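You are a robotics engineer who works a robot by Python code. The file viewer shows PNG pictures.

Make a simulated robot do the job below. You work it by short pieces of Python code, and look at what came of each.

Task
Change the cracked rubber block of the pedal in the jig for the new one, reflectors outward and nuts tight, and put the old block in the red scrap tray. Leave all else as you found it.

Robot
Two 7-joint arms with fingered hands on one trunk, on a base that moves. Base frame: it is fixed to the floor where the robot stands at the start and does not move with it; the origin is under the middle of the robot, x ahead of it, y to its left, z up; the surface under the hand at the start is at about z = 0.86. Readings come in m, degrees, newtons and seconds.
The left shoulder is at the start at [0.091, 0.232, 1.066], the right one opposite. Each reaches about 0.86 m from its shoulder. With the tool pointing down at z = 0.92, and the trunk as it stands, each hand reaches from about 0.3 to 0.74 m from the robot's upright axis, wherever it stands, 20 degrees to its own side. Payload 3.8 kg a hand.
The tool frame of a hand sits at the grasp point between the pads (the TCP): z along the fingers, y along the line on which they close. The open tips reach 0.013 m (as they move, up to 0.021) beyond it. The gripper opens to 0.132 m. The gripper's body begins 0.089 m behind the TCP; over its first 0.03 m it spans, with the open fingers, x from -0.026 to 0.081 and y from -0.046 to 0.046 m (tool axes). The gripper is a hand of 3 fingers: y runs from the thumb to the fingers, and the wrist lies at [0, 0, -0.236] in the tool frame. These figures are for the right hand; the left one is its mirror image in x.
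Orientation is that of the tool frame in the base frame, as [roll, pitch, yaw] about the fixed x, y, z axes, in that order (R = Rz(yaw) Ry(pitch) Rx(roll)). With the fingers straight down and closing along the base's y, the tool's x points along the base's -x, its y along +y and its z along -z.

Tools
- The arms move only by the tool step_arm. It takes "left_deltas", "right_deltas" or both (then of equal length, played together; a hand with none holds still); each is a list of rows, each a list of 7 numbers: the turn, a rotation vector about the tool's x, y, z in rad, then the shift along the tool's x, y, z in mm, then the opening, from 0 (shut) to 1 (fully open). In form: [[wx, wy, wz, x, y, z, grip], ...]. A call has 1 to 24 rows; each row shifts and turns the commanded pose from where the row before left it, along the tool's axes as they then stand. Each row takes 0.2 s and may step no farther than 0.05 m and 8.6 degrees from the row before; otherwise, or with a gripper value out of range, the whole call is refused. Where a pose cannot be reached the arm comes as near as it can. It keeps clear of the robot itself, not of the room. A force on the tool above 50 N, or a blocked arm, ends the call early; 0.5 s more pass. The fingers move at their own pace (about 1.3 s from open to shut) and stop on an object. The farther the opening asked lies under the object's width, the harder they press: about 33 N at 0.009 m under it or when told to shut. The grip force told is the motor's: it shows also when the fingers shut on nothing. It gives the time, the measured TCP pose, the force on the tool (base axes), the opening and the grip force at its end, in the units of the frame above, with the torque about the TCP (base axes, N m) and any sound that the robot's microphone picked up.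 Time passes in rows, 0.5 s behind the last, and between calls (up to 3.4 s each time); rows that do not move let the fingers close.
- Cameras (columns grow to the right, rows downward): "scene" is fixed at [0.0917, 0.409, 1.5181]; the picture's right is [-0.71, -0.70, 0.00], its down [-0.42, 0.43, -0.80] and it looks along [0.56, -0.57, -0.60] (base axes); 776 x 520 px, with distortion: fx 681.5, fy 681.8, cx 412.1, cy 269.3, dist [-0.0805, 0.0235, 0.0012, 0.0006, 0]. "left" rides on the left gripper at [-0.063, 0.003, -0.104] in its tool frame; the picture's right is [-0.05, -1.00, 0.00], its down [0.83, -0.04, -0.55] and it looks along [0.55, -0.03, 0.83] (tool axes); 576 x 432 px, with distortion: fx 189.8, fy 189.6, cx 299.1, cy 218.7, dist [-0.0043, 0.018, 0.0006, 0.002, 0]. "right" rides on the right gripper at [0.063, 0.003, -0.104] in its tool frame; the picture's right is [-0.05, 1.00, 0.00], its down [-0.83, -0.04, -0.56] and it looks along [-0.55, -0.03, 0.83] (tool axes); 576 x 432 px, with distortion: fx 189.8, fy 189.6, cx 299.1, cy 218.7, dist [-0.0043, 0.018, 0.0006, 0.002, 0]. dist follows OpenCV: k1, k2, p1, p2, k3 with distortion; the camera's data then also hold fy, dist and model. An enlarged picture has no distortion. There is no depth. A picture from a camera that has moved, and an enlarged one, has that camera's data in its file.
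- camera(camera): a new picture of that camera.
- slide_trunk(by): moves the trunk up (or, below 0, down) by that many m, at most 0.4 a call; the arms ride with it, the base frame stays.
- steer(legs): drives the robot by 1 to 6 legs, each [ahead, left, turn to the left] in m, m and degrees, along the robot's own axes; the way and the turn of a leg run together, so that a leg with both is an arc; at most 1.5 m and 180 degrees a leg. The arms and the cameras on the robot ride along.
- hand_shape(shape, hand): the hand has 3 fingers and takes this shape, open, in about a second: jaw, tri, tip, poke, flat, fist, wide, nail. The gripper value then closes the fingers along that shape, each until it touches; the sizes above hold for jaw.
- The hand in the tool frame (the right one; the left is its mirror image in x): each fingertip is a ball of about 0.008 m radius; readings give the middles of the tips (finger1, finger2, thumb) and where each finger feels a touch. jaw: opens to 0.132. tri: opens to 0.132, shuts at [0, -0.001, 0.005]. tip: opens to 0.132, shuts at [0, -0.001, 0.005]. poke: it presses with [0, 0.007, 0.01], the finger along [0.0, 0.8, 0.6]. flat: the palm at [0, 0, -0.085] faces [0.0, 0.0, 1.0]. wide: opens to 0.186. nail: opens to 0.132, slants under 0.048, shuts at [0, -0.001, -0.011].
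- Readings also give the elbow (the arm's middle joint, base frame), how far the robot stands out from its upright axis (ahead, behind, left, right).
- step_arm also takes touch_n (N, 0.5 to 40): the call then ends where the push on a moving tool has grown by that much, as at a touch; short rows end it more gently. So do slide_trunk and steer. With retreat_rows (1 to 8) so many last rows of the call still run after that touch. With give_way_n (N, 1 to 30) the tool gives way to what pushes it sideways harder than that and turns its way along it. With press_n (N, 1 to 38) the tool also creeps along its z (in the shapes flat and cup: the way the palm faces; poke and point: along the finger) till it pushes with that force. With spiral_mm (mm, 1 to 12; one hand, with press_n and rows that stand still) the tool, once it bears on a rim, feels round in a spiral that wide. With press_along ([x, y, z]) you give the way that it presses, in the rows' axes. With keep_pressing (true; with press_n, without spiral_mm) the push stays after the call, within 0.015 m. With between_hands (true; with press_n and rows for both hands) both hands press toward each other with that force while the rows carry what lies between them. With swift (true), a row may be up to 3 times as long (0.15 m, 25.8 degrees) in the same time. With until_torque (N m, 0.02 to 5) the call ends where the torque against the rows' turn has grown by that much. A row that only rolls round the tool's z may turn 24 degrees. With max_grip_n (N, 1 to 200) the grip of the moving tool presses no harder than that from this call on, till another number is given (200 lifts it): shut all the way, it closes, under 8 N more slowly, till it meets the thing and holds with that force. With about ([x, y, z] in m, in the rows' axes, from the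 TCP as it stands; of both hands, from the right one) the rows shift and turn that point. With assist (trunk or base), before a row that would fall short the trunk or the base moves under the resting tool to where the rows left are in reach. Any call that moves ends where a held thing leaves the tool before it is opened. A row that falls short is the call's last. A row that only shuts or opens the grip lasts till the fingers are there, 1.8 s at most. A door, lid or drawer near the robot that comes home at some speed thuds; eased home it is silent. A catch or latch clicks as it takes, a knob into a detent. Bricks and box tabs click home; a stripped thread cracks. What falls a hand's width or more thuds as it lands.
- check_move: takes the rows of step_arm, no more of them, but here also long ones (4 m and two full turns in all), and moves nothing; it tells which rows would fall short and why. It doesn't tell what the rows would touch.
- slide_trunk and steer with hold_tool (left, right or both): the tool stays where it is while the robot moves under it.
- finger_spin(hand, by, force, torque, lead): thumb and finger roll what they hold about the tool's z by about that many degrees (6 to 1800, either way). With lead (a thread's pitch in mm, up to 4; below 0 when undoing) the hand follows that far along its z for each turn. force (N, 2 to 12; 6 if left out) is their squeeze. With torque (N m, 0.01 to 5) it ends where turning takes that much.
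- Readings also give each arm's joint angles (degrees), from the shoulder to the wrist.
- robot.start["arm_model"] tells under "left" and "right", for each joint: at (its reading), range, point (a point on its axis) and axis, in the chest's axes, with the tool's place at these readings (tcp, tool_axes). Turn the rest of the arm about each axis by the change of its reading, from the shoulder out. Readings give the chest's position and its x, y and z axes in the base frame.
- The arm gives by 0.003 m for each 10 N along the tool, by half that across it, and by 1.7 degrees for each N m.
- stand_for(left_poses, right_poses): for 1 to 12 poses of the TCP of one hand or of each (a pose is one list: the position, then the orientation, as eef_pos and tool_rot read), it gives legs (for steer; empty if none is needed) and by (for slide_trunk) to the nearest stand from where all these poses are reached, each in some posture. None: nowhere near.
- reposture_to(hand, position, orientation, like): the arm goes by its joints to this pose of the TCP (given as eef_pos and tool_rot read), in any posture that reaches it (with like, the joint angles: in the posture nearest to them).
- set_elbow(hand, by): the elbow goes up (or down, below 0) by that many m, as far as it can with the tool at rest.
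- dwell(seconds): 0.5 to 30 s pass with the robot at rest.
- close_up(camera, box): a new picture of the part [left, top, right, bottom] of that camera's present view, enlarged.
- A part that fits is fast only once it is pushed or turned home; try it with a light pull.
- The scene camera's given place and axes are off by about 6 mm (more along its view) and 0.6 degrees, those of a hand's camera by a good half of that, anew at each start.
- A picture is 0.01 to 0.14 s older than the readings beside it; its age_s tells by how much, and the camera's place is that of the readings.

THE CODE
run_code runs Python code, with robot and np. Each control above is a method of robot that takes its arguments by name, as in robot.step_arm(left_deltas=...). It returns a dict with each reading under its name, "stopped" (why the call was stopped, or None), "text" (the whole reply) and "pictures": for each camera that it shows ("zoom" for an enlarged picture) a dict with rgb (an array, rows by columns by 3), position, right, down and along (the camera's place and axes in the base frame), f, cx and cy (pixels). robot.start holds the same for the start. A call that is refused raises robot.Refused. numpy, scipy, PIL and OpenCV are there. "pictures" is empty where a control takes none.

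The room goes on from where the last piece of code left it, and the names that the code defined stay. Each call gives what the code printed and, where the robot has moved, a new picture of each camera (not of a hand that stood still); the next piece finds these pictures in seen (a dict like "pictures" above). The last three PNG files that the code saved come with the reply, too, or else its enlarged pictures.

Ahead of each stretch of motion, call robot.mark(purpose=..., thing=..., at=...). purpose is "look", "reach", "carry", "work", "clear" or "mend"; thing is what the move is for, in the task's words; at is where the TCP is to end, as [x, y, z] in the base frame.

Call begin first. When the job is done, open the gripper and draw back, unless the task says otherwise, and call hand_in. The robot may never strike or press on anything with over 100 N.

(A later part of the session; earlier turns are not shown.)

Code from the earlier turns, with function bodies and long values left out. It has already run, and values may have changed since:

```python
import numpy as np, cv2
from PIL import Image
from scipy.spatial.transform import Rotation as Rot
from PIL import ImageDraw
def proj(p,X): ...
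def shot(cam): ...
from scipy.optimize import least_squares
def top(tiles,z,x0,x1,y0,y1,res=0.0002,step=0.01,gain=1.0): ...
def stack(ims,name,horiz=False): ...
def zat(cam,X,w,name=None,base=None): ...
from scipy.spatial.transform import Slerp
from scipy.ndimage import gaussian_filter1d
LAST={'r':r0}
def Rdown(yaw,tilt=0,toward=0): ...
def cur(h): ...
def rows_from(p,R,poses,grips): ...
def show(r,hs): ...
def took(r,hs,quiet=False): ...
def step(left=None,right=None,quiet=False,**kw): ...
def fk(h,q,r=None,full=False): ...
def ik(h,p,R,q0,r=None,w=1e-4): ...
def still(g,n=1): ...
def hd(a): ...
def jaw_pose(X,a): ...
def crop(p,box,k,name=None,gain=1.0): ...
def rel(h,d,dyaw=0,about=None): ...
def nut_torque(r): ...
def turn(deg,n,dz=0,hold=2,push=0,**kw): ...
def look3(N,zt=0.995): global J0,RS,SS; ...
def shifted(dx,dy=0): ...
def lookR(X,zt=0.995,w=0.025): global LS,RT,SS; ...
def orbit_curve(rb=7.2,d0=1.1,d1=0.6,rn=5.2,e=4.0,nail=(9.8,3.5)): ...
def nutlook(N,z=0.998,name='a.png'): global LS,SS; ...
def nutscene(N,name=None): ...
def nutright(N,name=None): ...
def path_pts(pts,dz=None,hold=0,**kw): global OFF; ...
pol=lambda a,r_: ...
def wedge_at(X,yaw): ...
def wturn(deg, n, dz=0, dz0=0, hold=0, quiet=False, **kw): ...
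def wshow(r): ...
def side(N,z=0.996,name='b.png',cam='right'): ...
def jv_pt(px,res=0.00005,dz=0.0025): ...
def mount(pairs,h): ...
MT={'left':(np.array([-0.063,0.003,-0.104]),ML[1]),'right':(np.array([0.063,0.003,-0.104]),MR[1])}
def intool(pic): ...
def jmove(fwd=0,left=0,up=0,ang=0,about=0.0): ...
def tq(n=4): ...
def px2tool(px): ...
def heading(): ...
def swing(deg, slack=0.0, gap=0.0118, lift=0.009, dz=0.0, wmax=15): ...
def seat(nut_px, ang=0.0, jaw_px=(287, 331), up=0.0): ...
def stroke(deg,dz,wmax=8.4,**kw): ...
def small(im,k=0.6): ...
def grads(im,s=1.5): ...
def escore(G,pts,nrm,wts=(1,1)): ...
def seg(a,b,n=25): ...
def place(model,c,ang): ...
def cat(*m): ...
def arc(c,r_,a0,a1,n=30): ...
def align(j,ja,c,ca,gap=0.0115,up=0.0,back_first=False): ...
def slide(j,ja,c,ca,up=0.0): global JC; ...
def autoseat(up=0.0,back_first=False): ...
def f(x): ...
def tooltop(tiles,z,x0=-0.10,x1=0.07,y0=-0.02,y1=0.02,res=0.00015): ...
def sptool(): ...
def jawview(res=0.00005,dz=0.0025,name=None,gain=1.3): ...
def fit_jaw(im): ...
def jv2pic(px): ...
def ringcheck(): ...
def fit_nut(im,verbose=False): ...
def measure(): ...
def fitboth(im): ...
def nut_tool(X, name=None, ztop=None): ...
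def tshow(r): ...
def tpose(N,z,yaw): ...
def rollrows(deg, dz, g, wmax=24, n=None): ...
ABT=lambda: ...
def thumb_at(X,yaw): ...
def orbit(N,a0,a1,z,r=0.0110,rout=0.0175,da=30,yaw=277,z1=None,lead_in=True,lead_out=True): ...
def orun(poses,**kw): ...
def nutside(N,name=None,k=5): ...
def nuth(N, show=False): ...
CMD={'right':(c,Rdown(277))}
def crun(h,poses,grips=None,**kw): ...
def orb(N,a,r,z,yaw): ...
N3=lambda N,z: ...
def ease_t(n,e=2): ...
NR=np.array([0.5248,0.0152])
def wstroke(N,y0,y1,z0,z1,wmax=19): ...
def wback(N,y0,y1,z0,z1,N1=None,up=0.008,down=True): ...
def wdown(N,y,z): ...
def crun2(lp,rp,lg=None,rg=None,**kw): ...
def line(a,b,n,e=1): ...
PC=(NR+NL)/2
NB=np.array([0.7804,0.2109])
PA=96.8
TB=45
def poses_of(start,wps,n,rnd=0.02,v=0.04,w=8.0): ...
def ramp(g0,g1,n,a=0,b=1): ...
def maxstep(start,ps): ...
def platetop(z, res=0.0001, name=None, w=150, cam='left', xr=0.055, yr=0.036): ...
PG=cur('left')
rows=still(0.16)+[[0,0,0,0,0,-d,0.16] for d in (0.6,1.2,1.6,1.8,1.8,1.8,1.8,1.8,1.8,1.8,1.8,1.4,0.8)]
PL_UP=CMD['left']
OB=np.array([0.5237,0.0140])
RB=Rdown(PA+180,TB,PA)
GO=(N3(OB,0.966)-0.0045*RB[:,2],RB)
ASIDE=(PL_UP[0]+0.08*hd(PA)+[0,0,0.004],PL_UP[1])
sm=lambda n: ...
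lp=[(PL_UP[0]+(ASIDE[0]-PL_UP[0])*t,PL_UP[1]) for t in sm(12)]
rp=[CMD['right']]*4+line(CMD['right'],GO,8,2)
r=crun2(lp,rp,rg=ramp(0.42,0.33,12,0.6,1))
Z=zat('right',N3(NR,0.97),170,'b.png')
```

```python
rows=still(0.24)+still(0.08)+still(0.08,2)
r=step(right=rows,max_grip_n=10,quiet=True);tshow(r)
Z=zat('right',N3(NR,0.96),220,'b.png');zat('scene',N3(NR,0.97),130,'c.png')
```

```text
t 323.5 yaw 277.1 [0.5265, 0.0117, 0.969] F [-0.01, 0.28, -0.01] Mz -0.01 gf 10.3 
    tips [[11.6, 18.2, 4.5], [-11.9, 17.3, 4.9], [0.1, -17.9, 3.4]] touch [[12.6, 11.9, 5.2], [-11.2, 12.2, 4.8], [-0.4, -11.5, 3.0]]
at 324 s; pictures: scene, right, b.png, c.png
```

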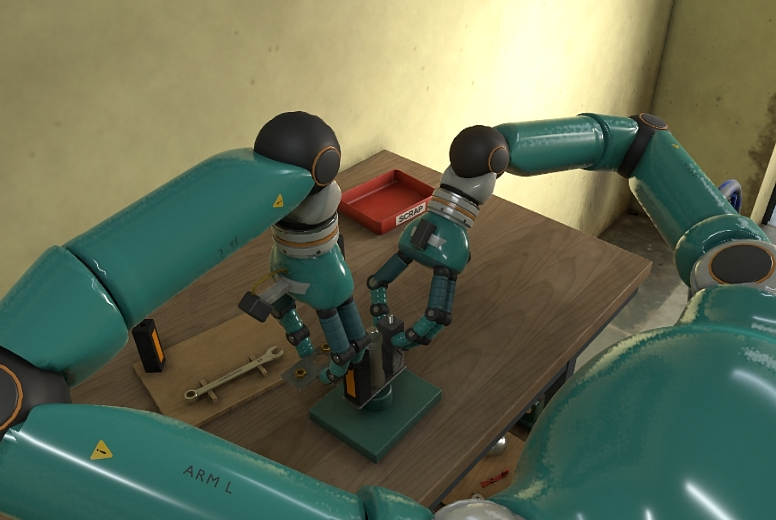

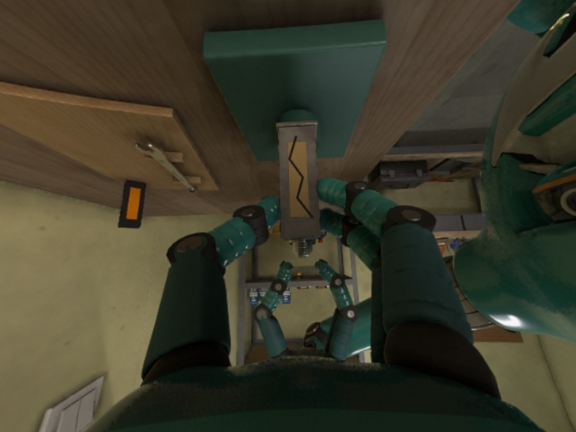

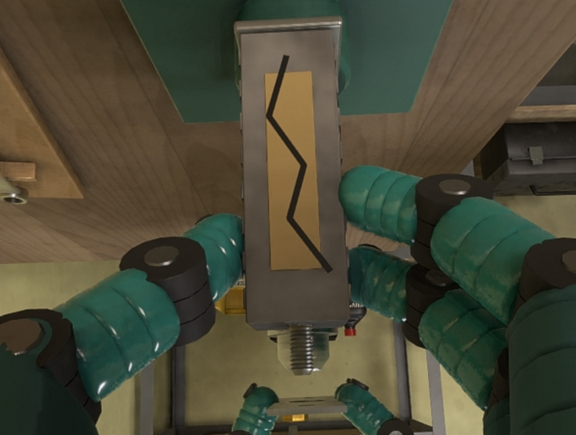

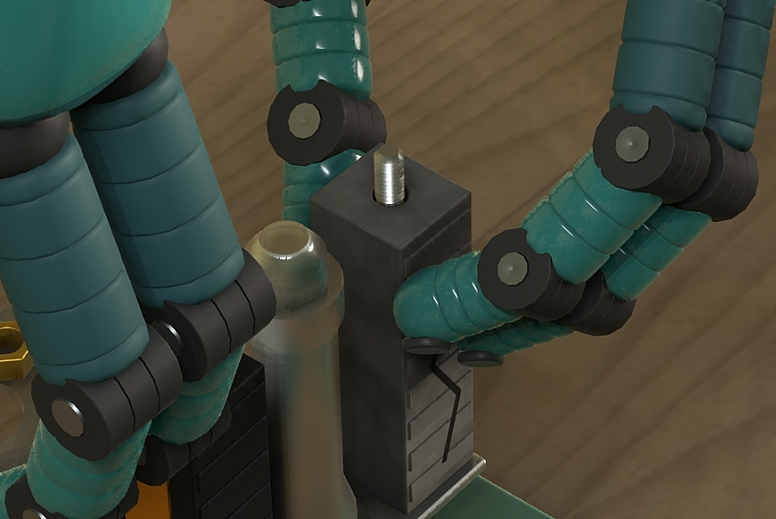

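```python
GOLD=cur('right');ZOLD=zat('right',N3(NR,0.96),220)
CMD['right']=cur('right');p,R=CMD['right']
robot.mark(purpose='carry',thing='cracked rubber block',at=[float(v) for v in p+[0,0,0.098]])
r=crun('right',[(p+[0,0,0.098*t],R) for t in ease_t(20,2)],touch_n=7,max_grip_n=14);tshow(r)
T=zat('scene',[0.853,-0.288,0.88],150,'b.png');top([T],0.891,0.77,0.94,-0.39,-0.19,res=0.00025).save('a.png')
q0=r['right_joint angles'];print(q0)
for yaw in (270,300,330,360):
    for t in (45,35): print(yaw,t,ik('right',np.array([0.85,-0.285,0.885]),Rdown(yaw,t,yaw),q0))
```

```text
t 328.3 yaw 277.1 [0.5261, 0.012, 1.0677] F [-0.7, -0.9, -0.4] Mz 0.0 gf 14.1 
    tips [[11.6, 18.2, 4.5], [-11.9, 17.3, 4.9], [0.1, -17.9, 3.4]] touch [[11.7, 12.1, 5.3], [-10.9, 12.2, 5.0], [-0.1, -11.7, 2.9]] 
[116.1, 67.6, -48.8, 117.1, 123.3, -66.6, -105.1]
270 45 (array([ 120.,   20.,  -89.,   11.,   60.,  -99., -167.]), 0.0098, array([ 0.544, -0.174,  1.055]))
270 35 (array([ 122.,   24.,  -89.,   11.,   70.,  -97., -169.]), 0.0061, array([ 0.546, -0.19 ,  1.068]))
300 45 (array([ 126.,   48., -102.,   67.,   67.,  -88., -161.]), 0.0, array([ 0.533, -0.315,  1.118]))
300 35 (array([ 125.,   49.,  -96.,   62.,   74.,  -87., -169.]), 0.0, array([ 0.531, -0.325,  1.115]))
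330 45 (array([ 133.,   62., -113.,   90.,   62.,  -64., -172.]), 0.0, array([ 0.494, -0.384,  1.159]))
330 35 (array([ 152.,   50., -147.,   87.,   88.,  -42., -172.]), 0.0229, array([ 0.488, -0.315,  1.232]))
360 45 (array([ 151.,   64., -147.,   97.,   51.,  -24., -172.]), 0.0154, array([ 0.461, -0.387,  1.221]))
360 35 (array([ 151.,   62., -147.,   98.,   56.,  -26., -172.]), 0.0593, array([ 0.466, -0.378,  1.221]))
at 328 s; pictures: scene, right, b.png, a.png
```

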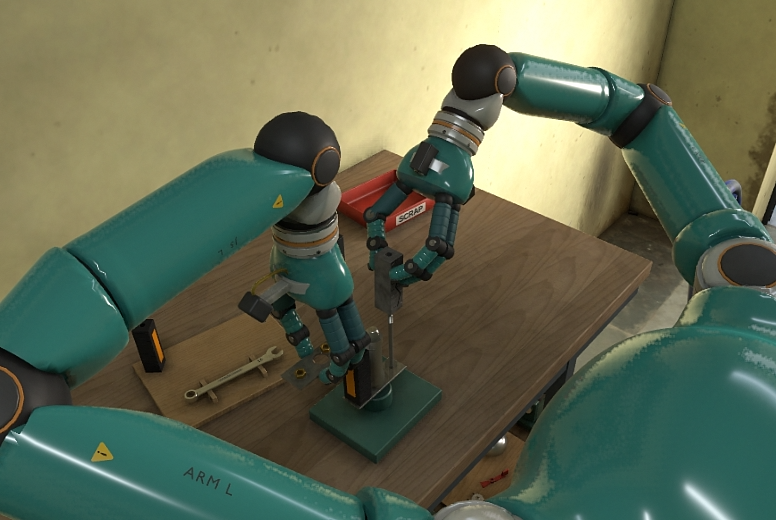

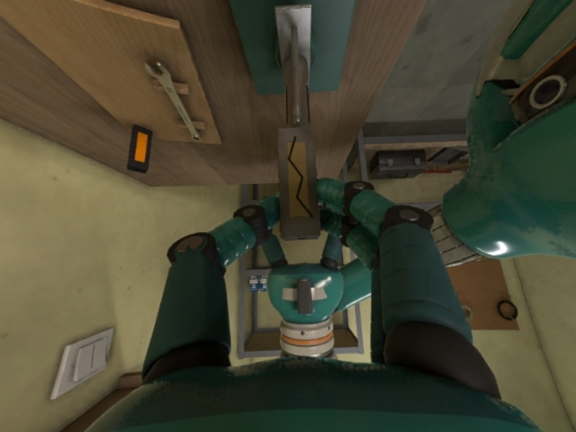

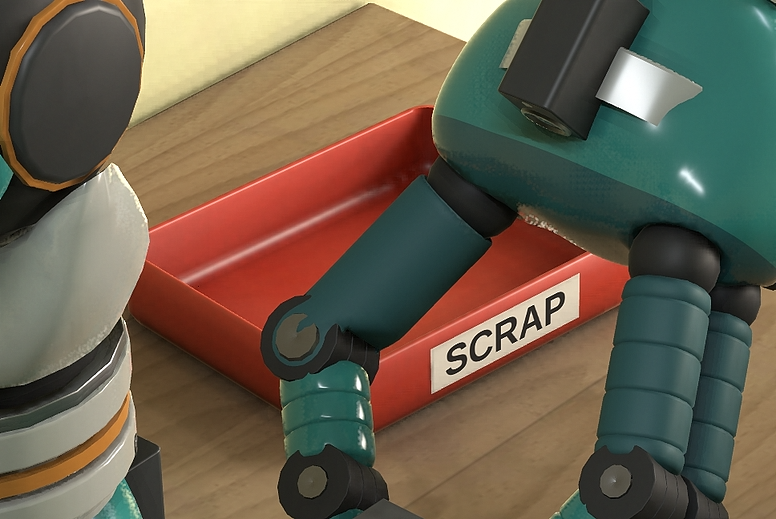

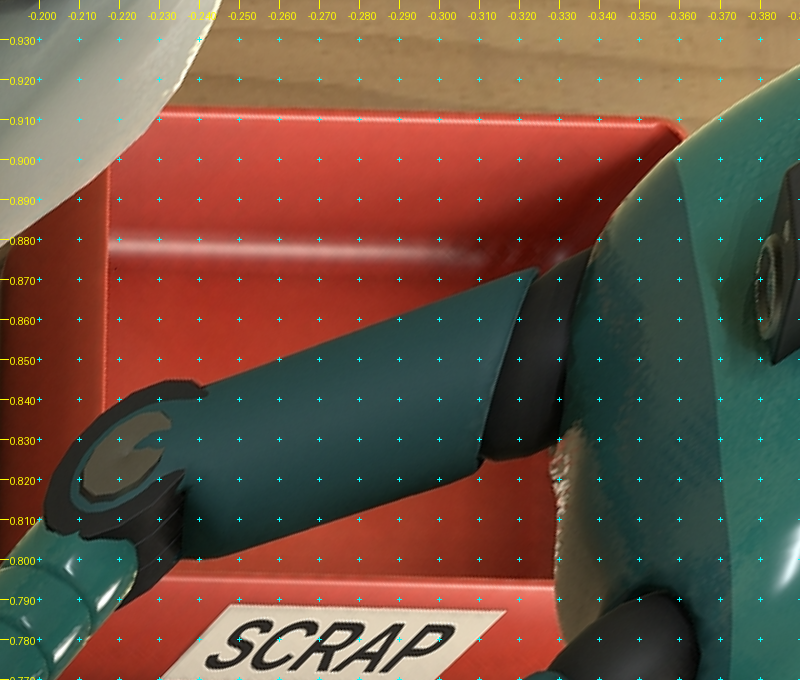

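```python
def hand_pts(yt):
    P_=[]
    for x,s in ((0.012,1),(-0.012,1),(0,-1)):
        ch=[(x,s*yt,0.0045,0.010),(x,s*(yt+0.018),-0.010,0.0125),(x,s*(yt+0.030),-0.038,0.014),(x,s*0.028,-0.092,0.014)]
        for a,b in zip(ch[:-1],ch[1:]):
            for t in np.linspace(0,1,6): P_.append(np.array(a)*(1-t)+np.array(b)*t)
    for x in (-0.012,0.012):
        for y in (-0.03,0,0.03):
            for z in (-0.10,-0.13): P_.append(np.array([x,y,z,0.02]))
    return np.array(P_)
bax=np.array([np.sin(np.radians(TB)),0,np.cos(np.radians(TB))]);bn=np.array([bax[2],0,-bax[0]])
BLK=np.array([np.r_[np.array([0,0,0.0045])+s*bax+u*bn+[0,v,0],0] for s in (-0.022,0.053) for u in (-0.0107,0.0107) for v in (-0.0117,0.0117)])
def boxd(P_,lo,hi): d=np.maximum(np.maximum(np.array(lo)-P_[:,:3],P_[:,:3]-np.array(hi)),0);return (np.linalg.norm(d,axis=1)-P_[:,3]).min()
WALLS=[([0.795,-0.362,0.86],[0.799,-0.215,0.892]),([0.908,-0.362,0.86],[0.912,-0.215,0.892]),([0.795,-0.219,0.86],[0.912,-0.215,0.892]),([0.795,-0.362,0.86],[0.912,-0.358,0.892])]
for yaw,t in ((290,40),(300,45),(300,38),(310,38),(320,38)):
    R=Rdown(yaw,t,yaw);H=hand_pts(0.028);best=None
    zb=-(BLK[:,:3]@R.T)[:,2].min();zh=-((H[:,:3]@R.T)[:,2]-H[:,3]).min();z=0.864+max(zb,zh)+0.001
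    for x in np.arange(0.825,0.88,0.003):
        for y in np.arange(-0.32,-0.26,0.003):
            A=np.vstack([H,BLK]).copy();A[:,:3]=A[:,:3]@R.T+[x,y,z];c=min(boxd(A,*w) for w in WALLS)
            if best is None or c>best[0]: best=(c,x,y,z)
    print(yaw,t,np.round(best,4),'block low %.4f hand low %.4f'%(zb,zh),ik('right',np.array(best[1:]),R,q0))
```

```text
290 40 [-0.0063  0.861  -0.32    0.8862] block low 0.0187 hand low 0.0212 (array([ 124.,   44., -100.,   50.,   73.,  -89., -167.]), 0.0, array([ 0.539, -0.299,  1.105]))
300 45 [-0.0061  0.864  -0.32    0.8867] block low 0.0139 hand low 0.0217 (array([ 125.,   50., -102.,   64.,   66.,  -85., -166.]), 0.0, array([ 0.53 , -0.327,  1.114]))
300 38 [-0.005   0.864  -0.32    0.8859] block low 0.0206 hand low 0.0209 (array([ 124.,   50.,  -98.,   60.,   71.,  -84., -172.]), 0.0, array([ 0.529, -0.332,  1.112]))
310 38 [-0.0026  0.867  -0.32    0.8859] block low 0.0206 hand low 0.0209 (array([ 140.,   50., -131.,   68.,   90.,  -63., -172.]), 0.0043, array([ 0.514, -0.318,  1.179]))
320 38 [ 0.0018  0.867  -0.308   0.8859] block low 0.0206 hand low 0.0209 (array([ 146.,   50., -141.,   77.,   90.,  -51., -172.]), 0.0123, array([ 0.502, -0.315,  1.206]))
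at 328 s; pictures: none, as the robot has not moved
```

```python
res=[]
H=hand_pts(0.026)
for yaw in (255,270,285,300):
  for t in (28,34,40):
    for tw in (yaw,yaw+15,yaw+30):
        R=Rdown(yaw,t,tw);b=R@bax;el=np.degrees(np.arcsin(-b[2]))
        if el>19: continue
        zb=-(BLK[:,:3]@R.T)[:,2].min();zh=-((H[:,:3]@R.T)[:,2]-H[:,3]).min();z=0.864+max(zb,zh)+0.001;best=None
        for x in np.arange(0.835,0.868,0.004):
            for y in np.arange(-0.30,-0.26,0.004):
                A=np.vstack([H,BLK]).copy();A[:,:3]=A[:,:3]@R.T+[x,y,z];c=min(boxd(A,*w) for w in WALLS)
                if best is None or c>best[0]: best=(c,x,y,z)
        s=ik('right',np.array(best[1:]),R,q0)
        if best[0]>0.003 and s[1]<0.001: print(yaw,t,tw,'el %.0f'%el,np.round(best,4),s)
```

```text
255 34 285 el 14 [ 0.0045  0.867  -0.292   0.8949] (array([ 124.,   35.,  -97.,   32.,   77.,  -91., -143.]), 0.0, array([ 0.546, -0.25 ,  1.096]))
270 28 285 el 18 [ 0.0041  0.863  -0.296   0.8966] (array([ 124.,   38.,  -94.,   32.,   81.,  -92., -160.]), 0.0, array([ 0.545, -0.264,  1.1  ]))
at 328 s; pictures: none, as the robot has not moved
```

```python
RT_=Rdown(256,34,288);TR=(np.array([0.864,-0.291,0.898]),RT_)
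print('el',np.degrees(np.arcsin(-(RT_@bax)[2])),ik('right',TR[0],RT_,q0))
p,R=CMD['right'];s=Slerp([0,1],Rot.from_matrix([R,RT_]))
rp=poses_of(CMD['right'],[(p+[0.06,-0.07,0.0],s(0.2).as_matrix()),(TR[0]+[-0.03,0.025,0.085],s(0.92).as_matrix()),(TR[0]+[0,0,0.032],RT_)],16,rnd=0.04)
print(maxstep(CMD['right'],rp));t=robot.check_move(right_deltas=rows_from(*CMD['right'],rp+[TR],[0.08]*17))['text'];print(t)
if t.startswith('every row'):
    robot.mark(purpose='carry',thing='cracked rubber block',at=[float(v) for v in TR[0]])
    r=crun('right',rp);show(r,['left','right']);print(r['right_elbow'],r['right_joint angles'],r['chest position'])
    Z=shot('right');top([Z],0.891,0.77,0.94,-0.39,-0.19,res=0.0003).save('a.png');zat('scene',[0.853,-0.288,0.90],170,'b.png')
```

```text
el 14.530311888976508 (array([ 125.,   39.,  -96.,   40.,   77.,  -91., -139.]), 0.0, array([ 0.544, -0.271,  1.104]))
(np.float64(0.033), np.float64(5.8))
every row is in reach
right fingertips at the last pose, as now bent (base frame): [[0.843, -0.301, 0.893], [0.85, -0.281, 0.882], [0.88, -0.296, 0.9]]
t 331.9 left [0.5136, 0.128, 1.0187] [-179.8, 0.2, -83.2] F [0.3, 0.1, -1.2] M [-0.01, -0.02, 0.03] w 0.0255 gf 9.2
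t 331.9 right [0.8637, -0.2924, 0.9303] [-160.6, -28.3, -108.9] F [0.7, -0.1, -0.6] M [0.02, 0.0, 0.0] w 0.0227 gf 13.9
{'left_touch': [[-0.0108, 0.0146, 0.0058], [0.0124, 0.016, 0.0042], [-0.0004, -0.0139, 0.0041]], 'right_touch': [[0.0123, 0.012, 0.0042], [-0.0119, 0.0119, 0.0045], [0.0001, -0.0115, 0.003]], "right joints allow a turn about the tool's z of": [320.0, -30.0]}
[0.5431, -0.2694, 1.1071] [124.2, 39.0, -85.3, 37.6, 68.1, -96.5, -143.2] [0.1776, -0.0008, 1.0516]
at 332 s; pictures: scene, right, a.png, b.png
```

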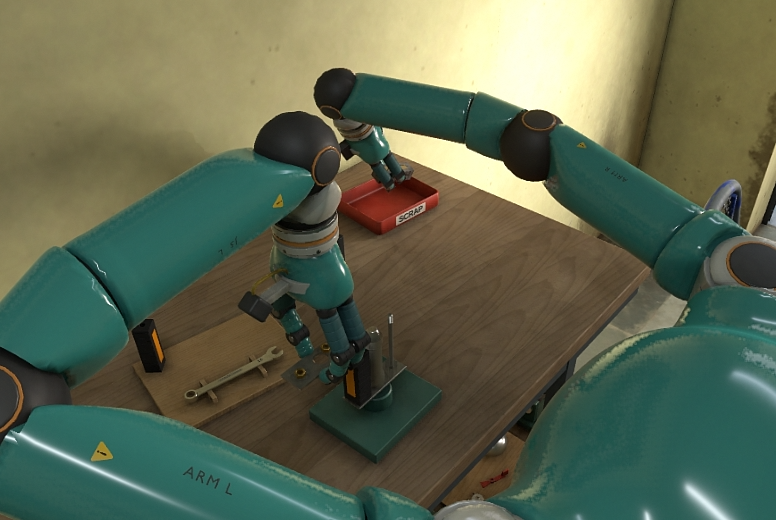

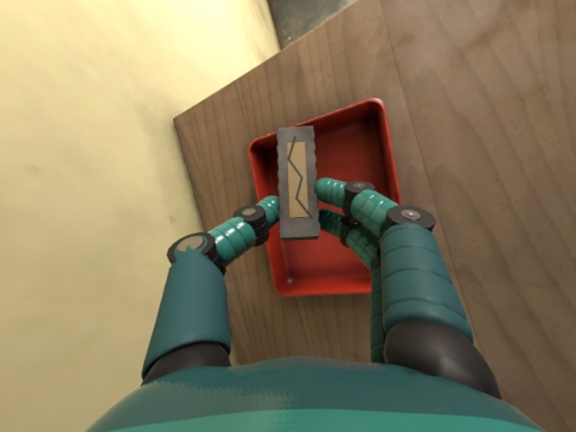

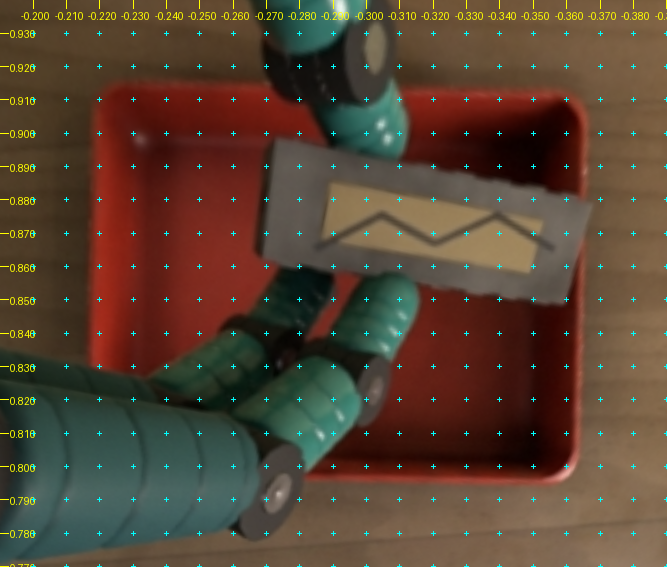

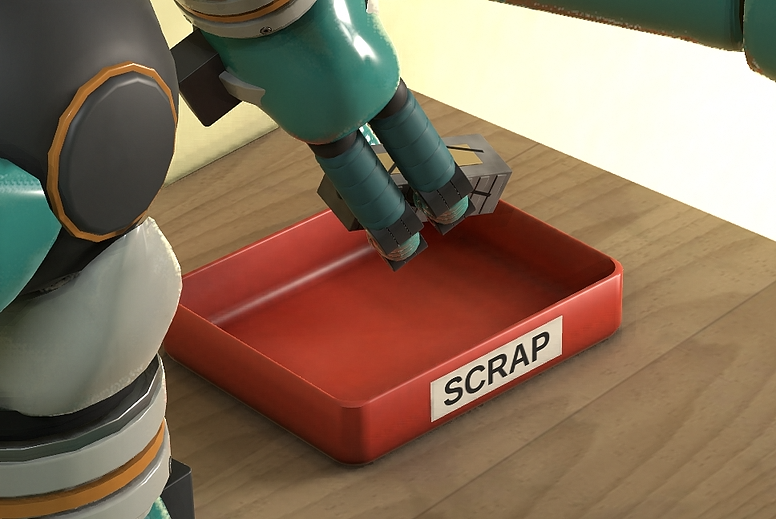

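```python
a=CMD['right'];TR=(np.array([0.863,-0.290,0.8965]),RT_)
r=crun('right',line(a,TR,8,2),touch_n=3);tshow(r)
robot.mark(purpose='clear',thing='cracked rubber block',at=[float(v) for v in CMD['right'][0]+[0,0,0.04]])
p,R=CMD['right']
r=crun('right',[(p,R),(p,R),(p+[0,0,0.003],R),(p+[-0.002,0.003,0.018],R),(p+[-0.005,0.008,0.04],R)],[0.27,0.27,0.27,0.27,0.3]);tshow(r);print(r['text'][:200] if 'sound' in r['text'] or 'heard' in r['text'] else '')
zat('scene',[0.853,-0.288,0.90],170,'b.png');platetop(0.003,name='a.png')
```

```text
t 334.0 yaw 251.2 [0.8616, -0.2903, 0.896] F [0.6, -0.2, -0.2] Mz -0.03 gf 13.8 
    tips [[12.1, 18.2, 4.9], [-11.8, 16.9, 4.6], [0.1, -17.9, 3.4]] touch [[12.0, 12.3, 4.9], [-11.0, 11.7, 4.8], [0.2, -11.4, 2.6]] 
 t 336.2 yaw 251.2 [0.8554, -0.2828, 0.9345] F [1.3, -0.7, 0.2] Mz 0.0 gf 0.1 
    tips [[11.2, 26.7, 5.2], [-11.2, 27.7, 4.7], [0.3, -28.4, 4.7]] touch []
at 336 s; pictures: scene, right, b.png, a.png
```

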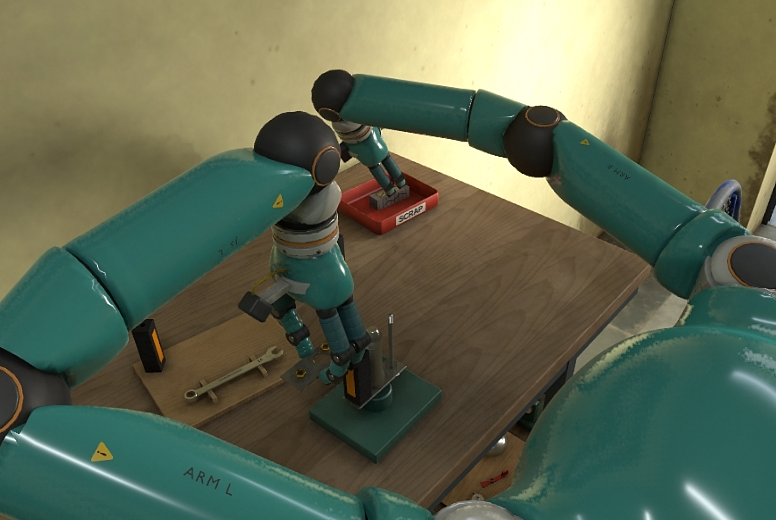

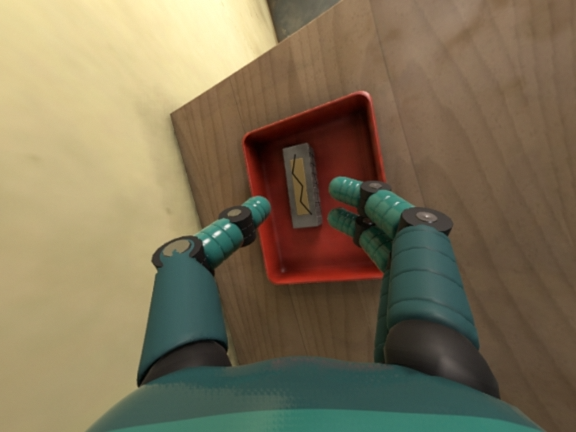

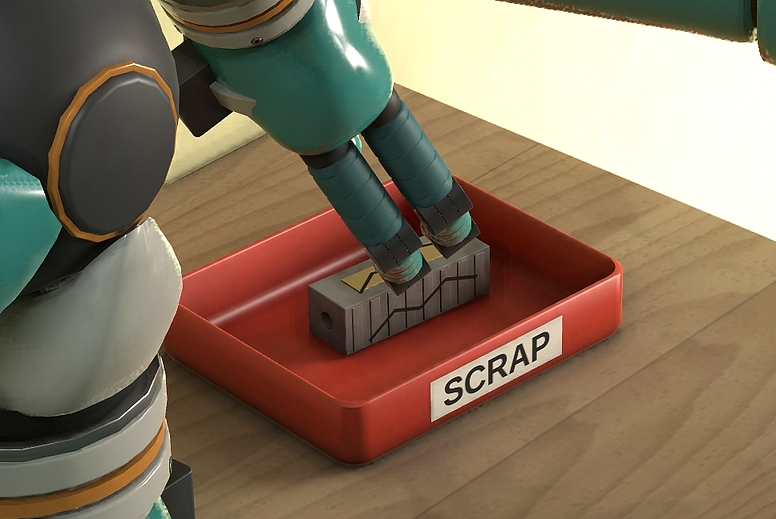

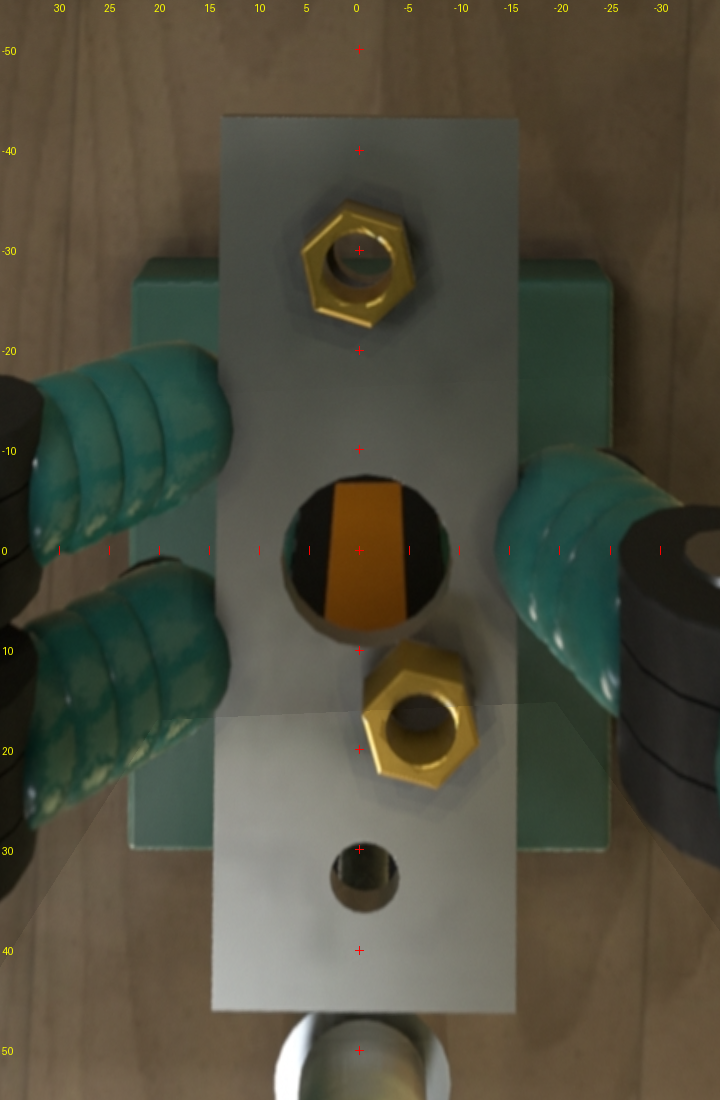

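```python
def plate_pose(verbose=True,z=0.003):
    im=np.array(platetop(z).convert('RGB')).astype(float);g=gaussian_filter1d(gaussian_filter1d(im,1.5,axis=0),1.5,axis=1)
    def edge(prof,i0):
        d=np.linalg.norm(np.gradient(prof,axis=0),axis=1);k=int(np.argmax(d[2:-2]))+2;a,b,c=d[k-1:k+2];return i0+k+0.5*(a-c)/(a-2*b+c)
    X=lambda i:i*0.1-55;Y=lambda j:36-j*0.1;row=lambda x:int((x+55)*10);col=lambda y:int((36-y)*10)
    pts=[]
    for x in (-40,-36,-32,36,39,42):
        pr=g[row(x)-8:row(x)+8].mean(0)
        pts.append((x,Y(edge(pr[col(18):col(11)],col(18))),'y',1));pts.append((x,Y(edge(pr[col(-12):col(-19)],col(-12))),'y',-1))
    for y in (-12,11.5):
        pr=g[:,col(y)-8:col(y)+8].mean(1)
        pts.append((X(edge(pr[row(-48):row(-39)],row(-48))),y,'x',-1));pts.append((X(edge(pr[row(41):row(51)],row(41))),y,'x',1))
    C=MT['left'][0]*1e3
    def f(q):
        R=Rot.from_rotvec(np.radians(q[3:])).as_matrix();o=[]
        for x,y,k,s in pts:
            d=np.array([x,y,z*1e3])-C;n=R[:,2];P_=R.T@(C+d*((q[:3]-C)@n)/(d@n)-q[:3]);o.append(P_[1]-s*15 if k=='y' else P_[0]-s*44.1)
        return np.r_[o,0.03*q[3]]
    s=least_squares(f,np.array([0,0,3.,0,0,0]),loss='soft_l1',f_scale=0.1)
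    if verbose: print('plate top centre (tool mm)',s.x[:3].round(2),'rot',s.x[3:].round(2),'rms %.2f'%np.sqrt(np.mean(s.fun**2)),'ends',[round(p_[0],2) for p_ in pts[-4:]])
    return s.x
plate_pose();plate_pose()
took(robot.dwell(seconds=2),[],True);plate_pose();print(LAST['r']['left_fingertips'],LAST['r']['left_touch'],LAST['r']['left_tool_rot'])
zat('scene',cur('left')[0],120,'b.png');zat('right',cur('left')[0],96,'c.png')
```

```text
plate top centre (tool mm) [ 0.94 -0.62  2.71] rot [0.04 1.07 0.43] rms 0.03 ends [np.float64(-43.18), np.float64(46.25), np.float64(-43.31), np.float64(46.06)]
plate top centre (tool mm) [ 0.94 -0.62  2.72] rot [0.05 1.09 0.43] rms 0.03 ends [np.float64(-43.18), np.float64(46.26), np.float64(-43.31), np.float64(46.06)]
plate top centre (tool mm) [ 0.93 -0.62  2.71] rot [0.03 1.08 0.43] rms 0.03 ends [np.float64(-43.19), np.float64(46.25), np.float64(-43.31), np.float64(46.06)]
[[-0.0119, 0.0219, 0.0049], [0.0116, 0.021, 0.005], [0.0005, -0.0212, 0.0039]] [[-0.0121, 0.0149, 0.0048], [0.0124, 0.0155, 0.0048], [-0.0006, -0.0133, 0.0045]] [-179.8, 0.2, -83.2]
at 338 s; pictures: scene, b.png, c.png
```

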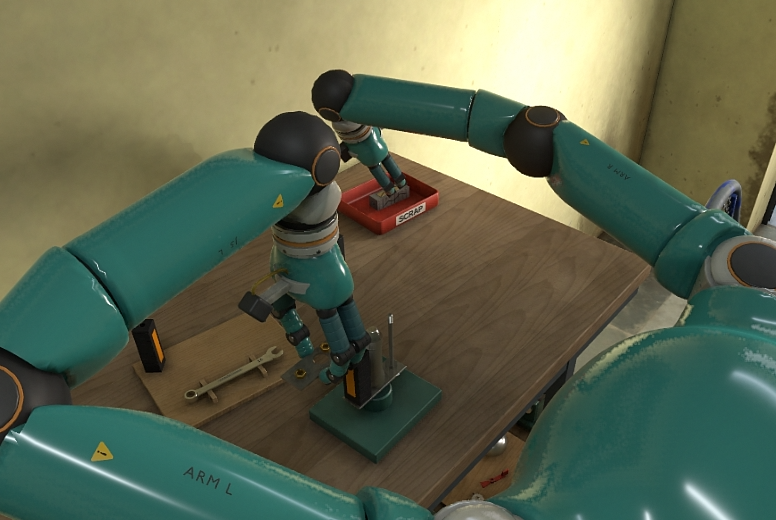

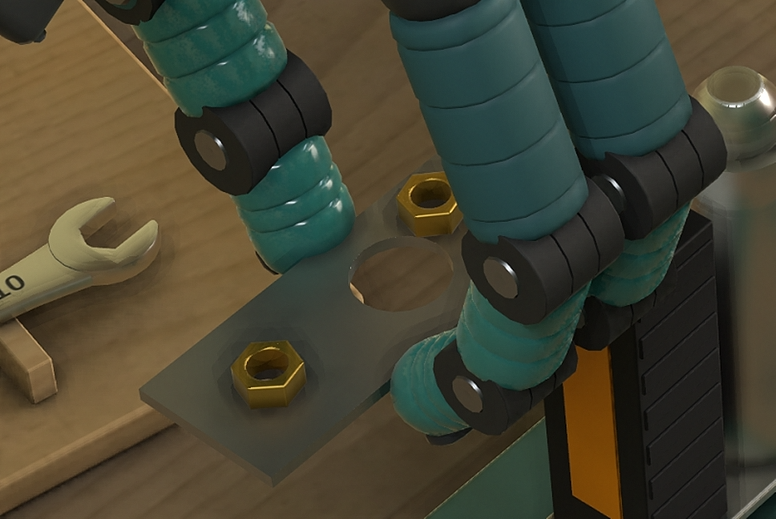

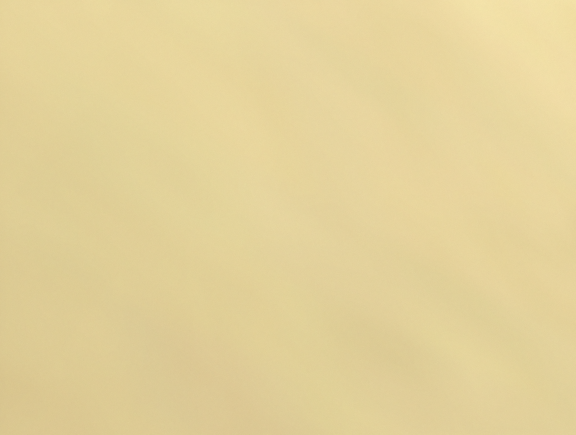

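```python
CMD['right']=cur('right');p,R=CMD['right']
RN=Rdown(227,TB,47);GN=(N3(NB,0.921)-0.0045*RN[:,2],RN);PRE=(GN[0]-0.055*RN[:,2],RN);s=Slerp([0,1],Rot.from_matrix([R,RN]))
rp=poses_of(CMD['right'],[(p+[-0.02,0.06,0.055],s(0.15).as_matrix()),(PRE[0]+[0.01,-0.06,0.035],s(0.95).as_matrix()),PRE],16,rnd=0.04)
print(maxstep(CMD['right'],rp));t=robot.check_move(right_deltas=rows_from(*CMD['right'],rp+[(GN[0]-0.025*RN[:,2],RN),GN],[0.42]*18))['text'];print(t)
q=LAST['r']['right_joint angles'];ql=LAST['r']['left_joint angles'];JL=fk('left',np.array(ql),None,True)[2]
pl,Rl=cur('left');HL=np.vstack([hand_pts(0.022)[:,:3]@Rl.T+pl,[pl-z*Rl[:,2] for z in (0.12,0.16,0.2,0.236)]])
for pp,RR in rp[8::2]+[PRE,GN]:
    s_=ik('right',pp,RR,q);q=s_[0];w=pp-0.236*RR[:,2];seg=np.array([w+(s_[2]-w)*k for k in np.linspace(0,1,15)]+[w+(pp-w)*k for k in np.linspace(0,0.6,8)])
    print(pp.round(3),s_[0],s_[2],'axis gap to left hand %.3f'%np.linalg.norm(seg[:,None]-HL[None],axis=2).min())
```

```text
(np.float64(0.034), np.float64(6.1))
every row is in reach
right fingertips at the last pose, as now bent (base frame): [[0.757, 0.225, 0.914], [0.769, 0.237, 0.931], [0.803, 0.192, 0.923]]
[ 0.792 -0.019  0.994] [125.  42. -65.  70.  85. -87. -91.] [ 0.537 -0.285  1.129] axis gap to left hand 0.251
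[0.777 0.048 0.996] [123.  40. -62.  77.  82. -78. -78.] [ 0.541 -0.278  1.114] axis gap to left hand 0.207
[0.763 0.114 0.995] [120.  36. -61.  83.  74. -69. -64.] [ 0.545 -0.263  1.094] axis gap to left hand 0.160
[0.754 0.168 0.97 ] [119.  30. -63.  81.  67. -64. -57.] [ 0.548 -0.229  1.076] axis gap to left hand 0.120
[0.752 0.18  0.963] [118.  28. -64.  81.  65. -63. -55.] [ 0.548 -0.221  1.072] axis gap to left hand 0.112
[0.778 0.209 0.924] [117.  21. -65.  69.  64. -58. -61.] [ 0.545 -0.185  1.051] axis gap to left hand 0.115
at 338 s; pictures: scene
```

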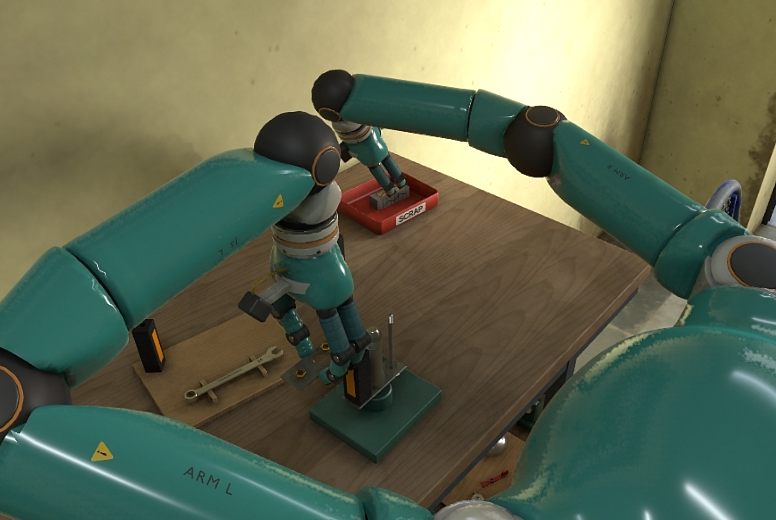

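```python
robot.mark(purpose='reach',thing='new rubber block',at=[float(v) for v in GN[0]])
r=crun('right',rp,ramp(0.3,0.42,16,0.2,0.8));show(r,['right']);print(r['right_elbow'],r['chest position'])
Z=zat('right',N3(NB,0.915),130,'a.png');top([Z],0.943,0.755,0.805,0.185,0.235,res=0.0001,gain=1.8).save('b.png');plate_pose()
```

```text
t 341.7 right [0.7535, 0.1819, 0.9642] [-179.9, 45.1, -133.2] F [0.4, 0.2, 1.1] M [0.02, -0.01, 0.0] w 0.0548 gf 0.1
{'left_touch': [[-0.011, 0.016, 0.006], [0.0115, 0.0158, 0.0049], [0.0, -0.0139, 0.0037]], "right joints allow a turn about the tool's z of": [280.0, -120.0]}
[0.5474, -0.219, 1.0769] [0.1782, 0.0004, 1.0485]
plate top centre (tool mm) [ 0.93 -0.28  2.7 ] rot [0.62 1.44 0.51] rms 0.03 ends [np.float64(-43.19), np.float64(46.7), np.float64(-43.38), np.float64(46.22)]
at 342 s; pictures: scene, right, a.png, b.png
```

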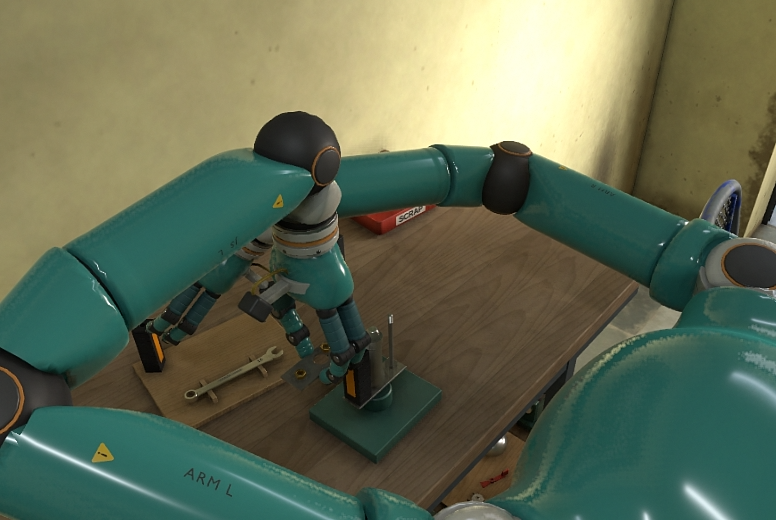

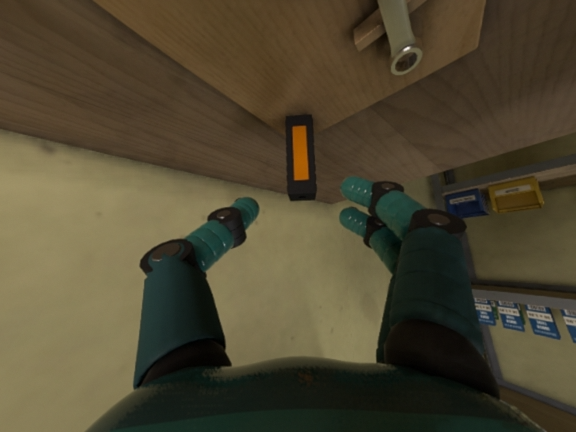

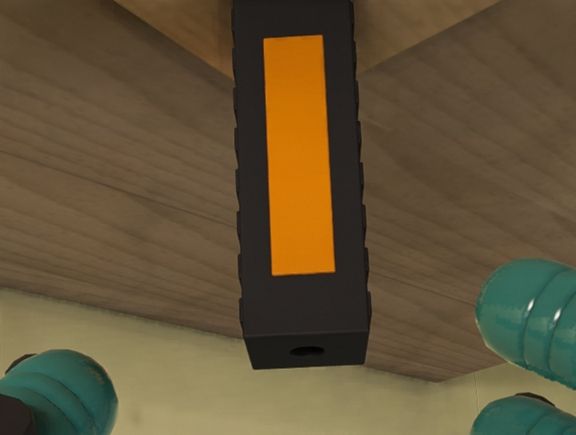

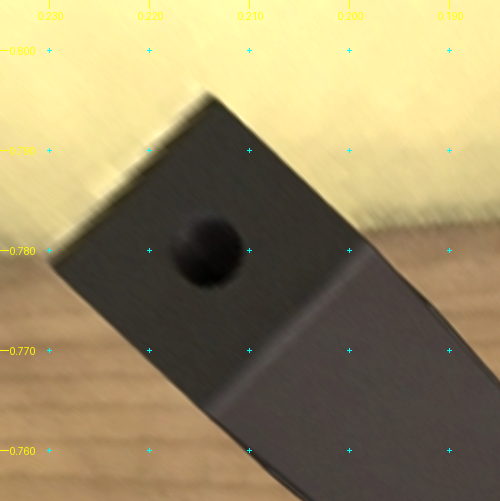

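```python
Z2=zat('right',N3(NB,0.885),110);top([Z2],0.869,0.755,0.805,0.185,0.235,res=0.0001,gain=1.8).save('b.png')
S=zat('scene',N3(NB,0.9),130);top([S],0.869,0.755,0.805,0.185,0.235,res=0.0001,gain=1.5).save('a.png')
print(Z2['position'])
```

```text
[0.6691 0.0989 0.9934]
at 342 s; pictures: b.png, a.png
```

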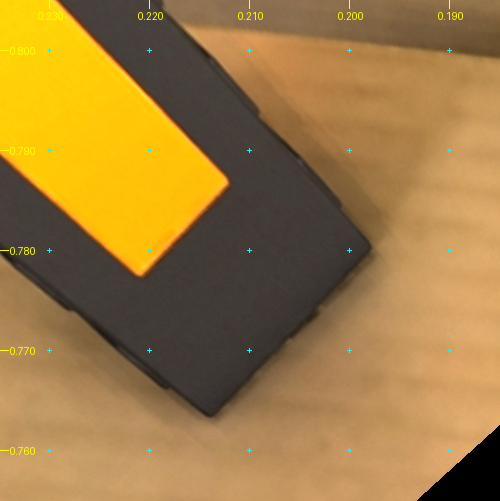

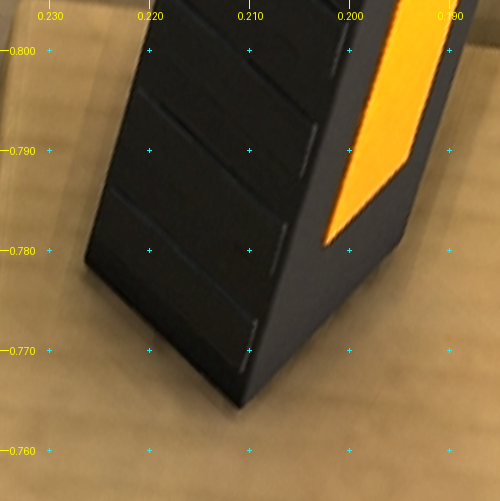

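```python
NB=np.array([0.7810,0.2118]);RN=Rdown(226.6,TB,46.6);GN=(N3(NB,0.9215)-0.0045*RN[:,2],RN)
CMD['right']=cur('right')
r=crun('right',line(CMD['right'],GN,7,2),ramp(0.42,0.33,7,0.5,1));show(r,['right'])
def tface(Zp,off=0.0107,res=0.0001,name=None,gain=1.5):
    # the block's front face, as it would lie in an ideal grasp, in the right tool's frame
    q=intool(Zp);s=np.arange(0.060,-0.030,-res);v=np.arange(-0.025,0.025,res)
    X=np.array([0,0,0.0045])+off*bn+s[:,None,None]*bax+v[None,:,None]*np.array([0,1,0]);uv=proj(q,X).astype(np.float32)
    im=Image.fromarray(np.clip(cv2.remap(Zp['rgb'],uv[...,0],uv[...,1],cv2.INTER_LINEAR)*gain,0,255).astype(np.uint8));d=ImageDraw.Draw(im)
    for k in range(-20,60,10):
        y=(0.060-k*1e-3)/res;d.text((2,y-5),str(k),fill=(255,255,0))
        for j in (-10,0,10): x=(j*1e-3+0.025)/res;d.line([x-4,y,x+4,y],fill=(0,255,255));d.line([x,y-4,x,y+4],fill=(0,255,255))
    if name: im.save(name)
    return im
ZN=zat('right',N3(NB,0.915),220);stack([tface(ZOLD),tface(ZN)],'a.png',True)
```

```text
t 343.6 right [0.7792, 0.2087, 0.9254] [-179.9, 45.1, -133.1] F [-1.0, 0.2, -0.4] M [0.01, 0.01, 0.02] w 0.0428 gf 0.0
{'left_touch': [[-0.0119, 0.0161, 0.0054], [0.0112, 0.0167, 0.0048], [0.0, -0.0138, 0.0038]], "right joints allow a turn about the tool's z of": [280.0, -110.0]}
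at 344 s; pictures: scene, right, a.png
```

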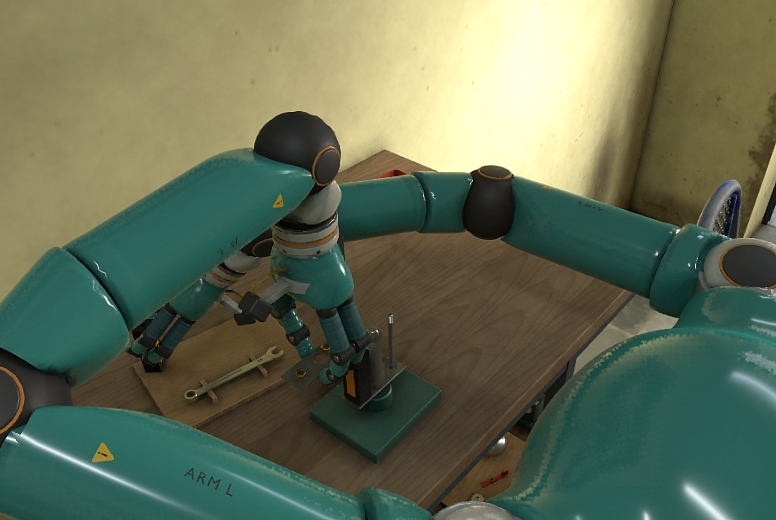

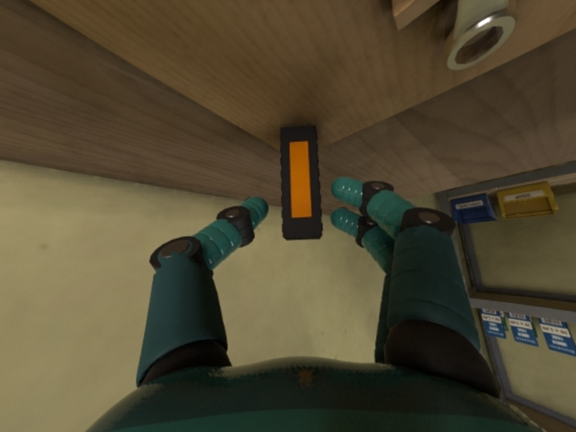

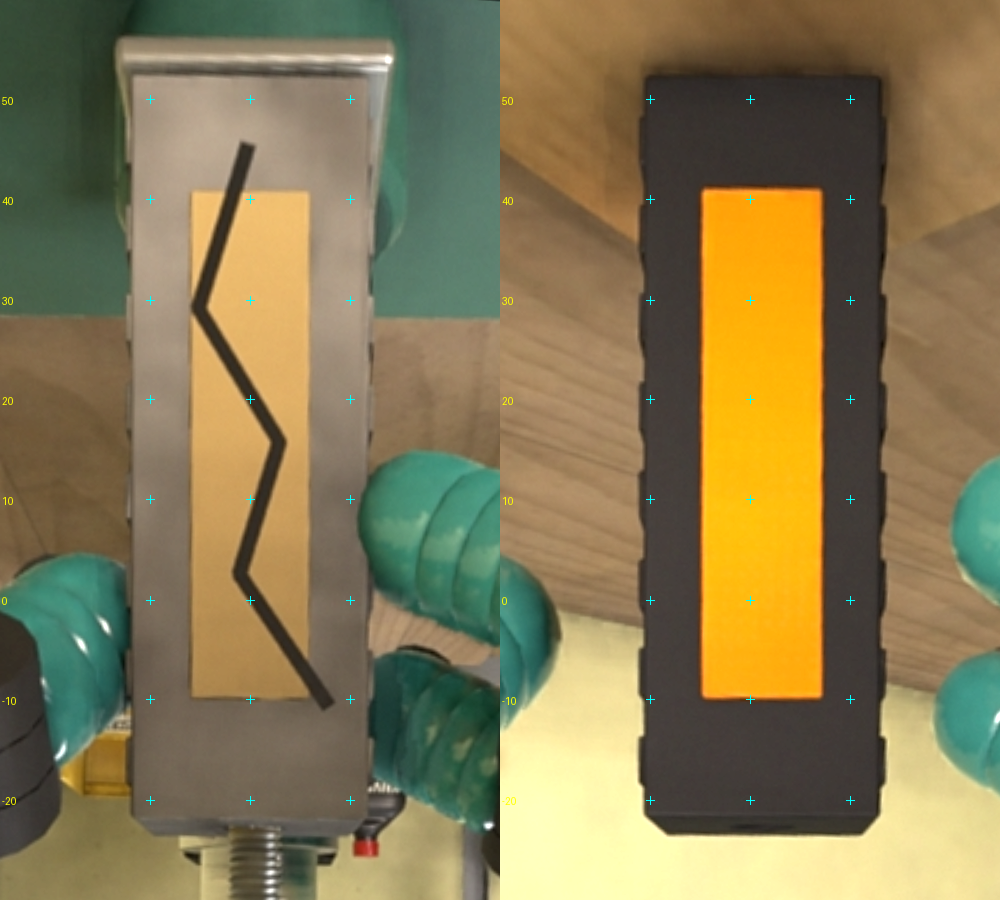

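```python
rows=[[0,0,0,0,1.2,0,0.26]]+still(0.08)+still(0.08,2)
r=step(right=rows,max_grip_n=6,quiet=True);tshow(r)
ZN=zat('right',N3(NB,0.915),220);stack([tface(ZOLD),tface(ZN)],'a.png',True)
```

```text
t 345.1 yaw 226.9 [0.779, 0.2091, 0.9269] F [-0.11, 0.23, 0.18] Mz -0.02 gf 6.4 
    tips [[12.4, 19.4, 4.8], [-11.7, 18.6, 5.3], [-0.2, -18.7, 4.1]] touch [[11.0, 12.2, 5.2], [-12.3, 11.9, 5.3], [-0.4, -11.8, 4.4]]
at 345 s; pictures: scene, right, a.png
```

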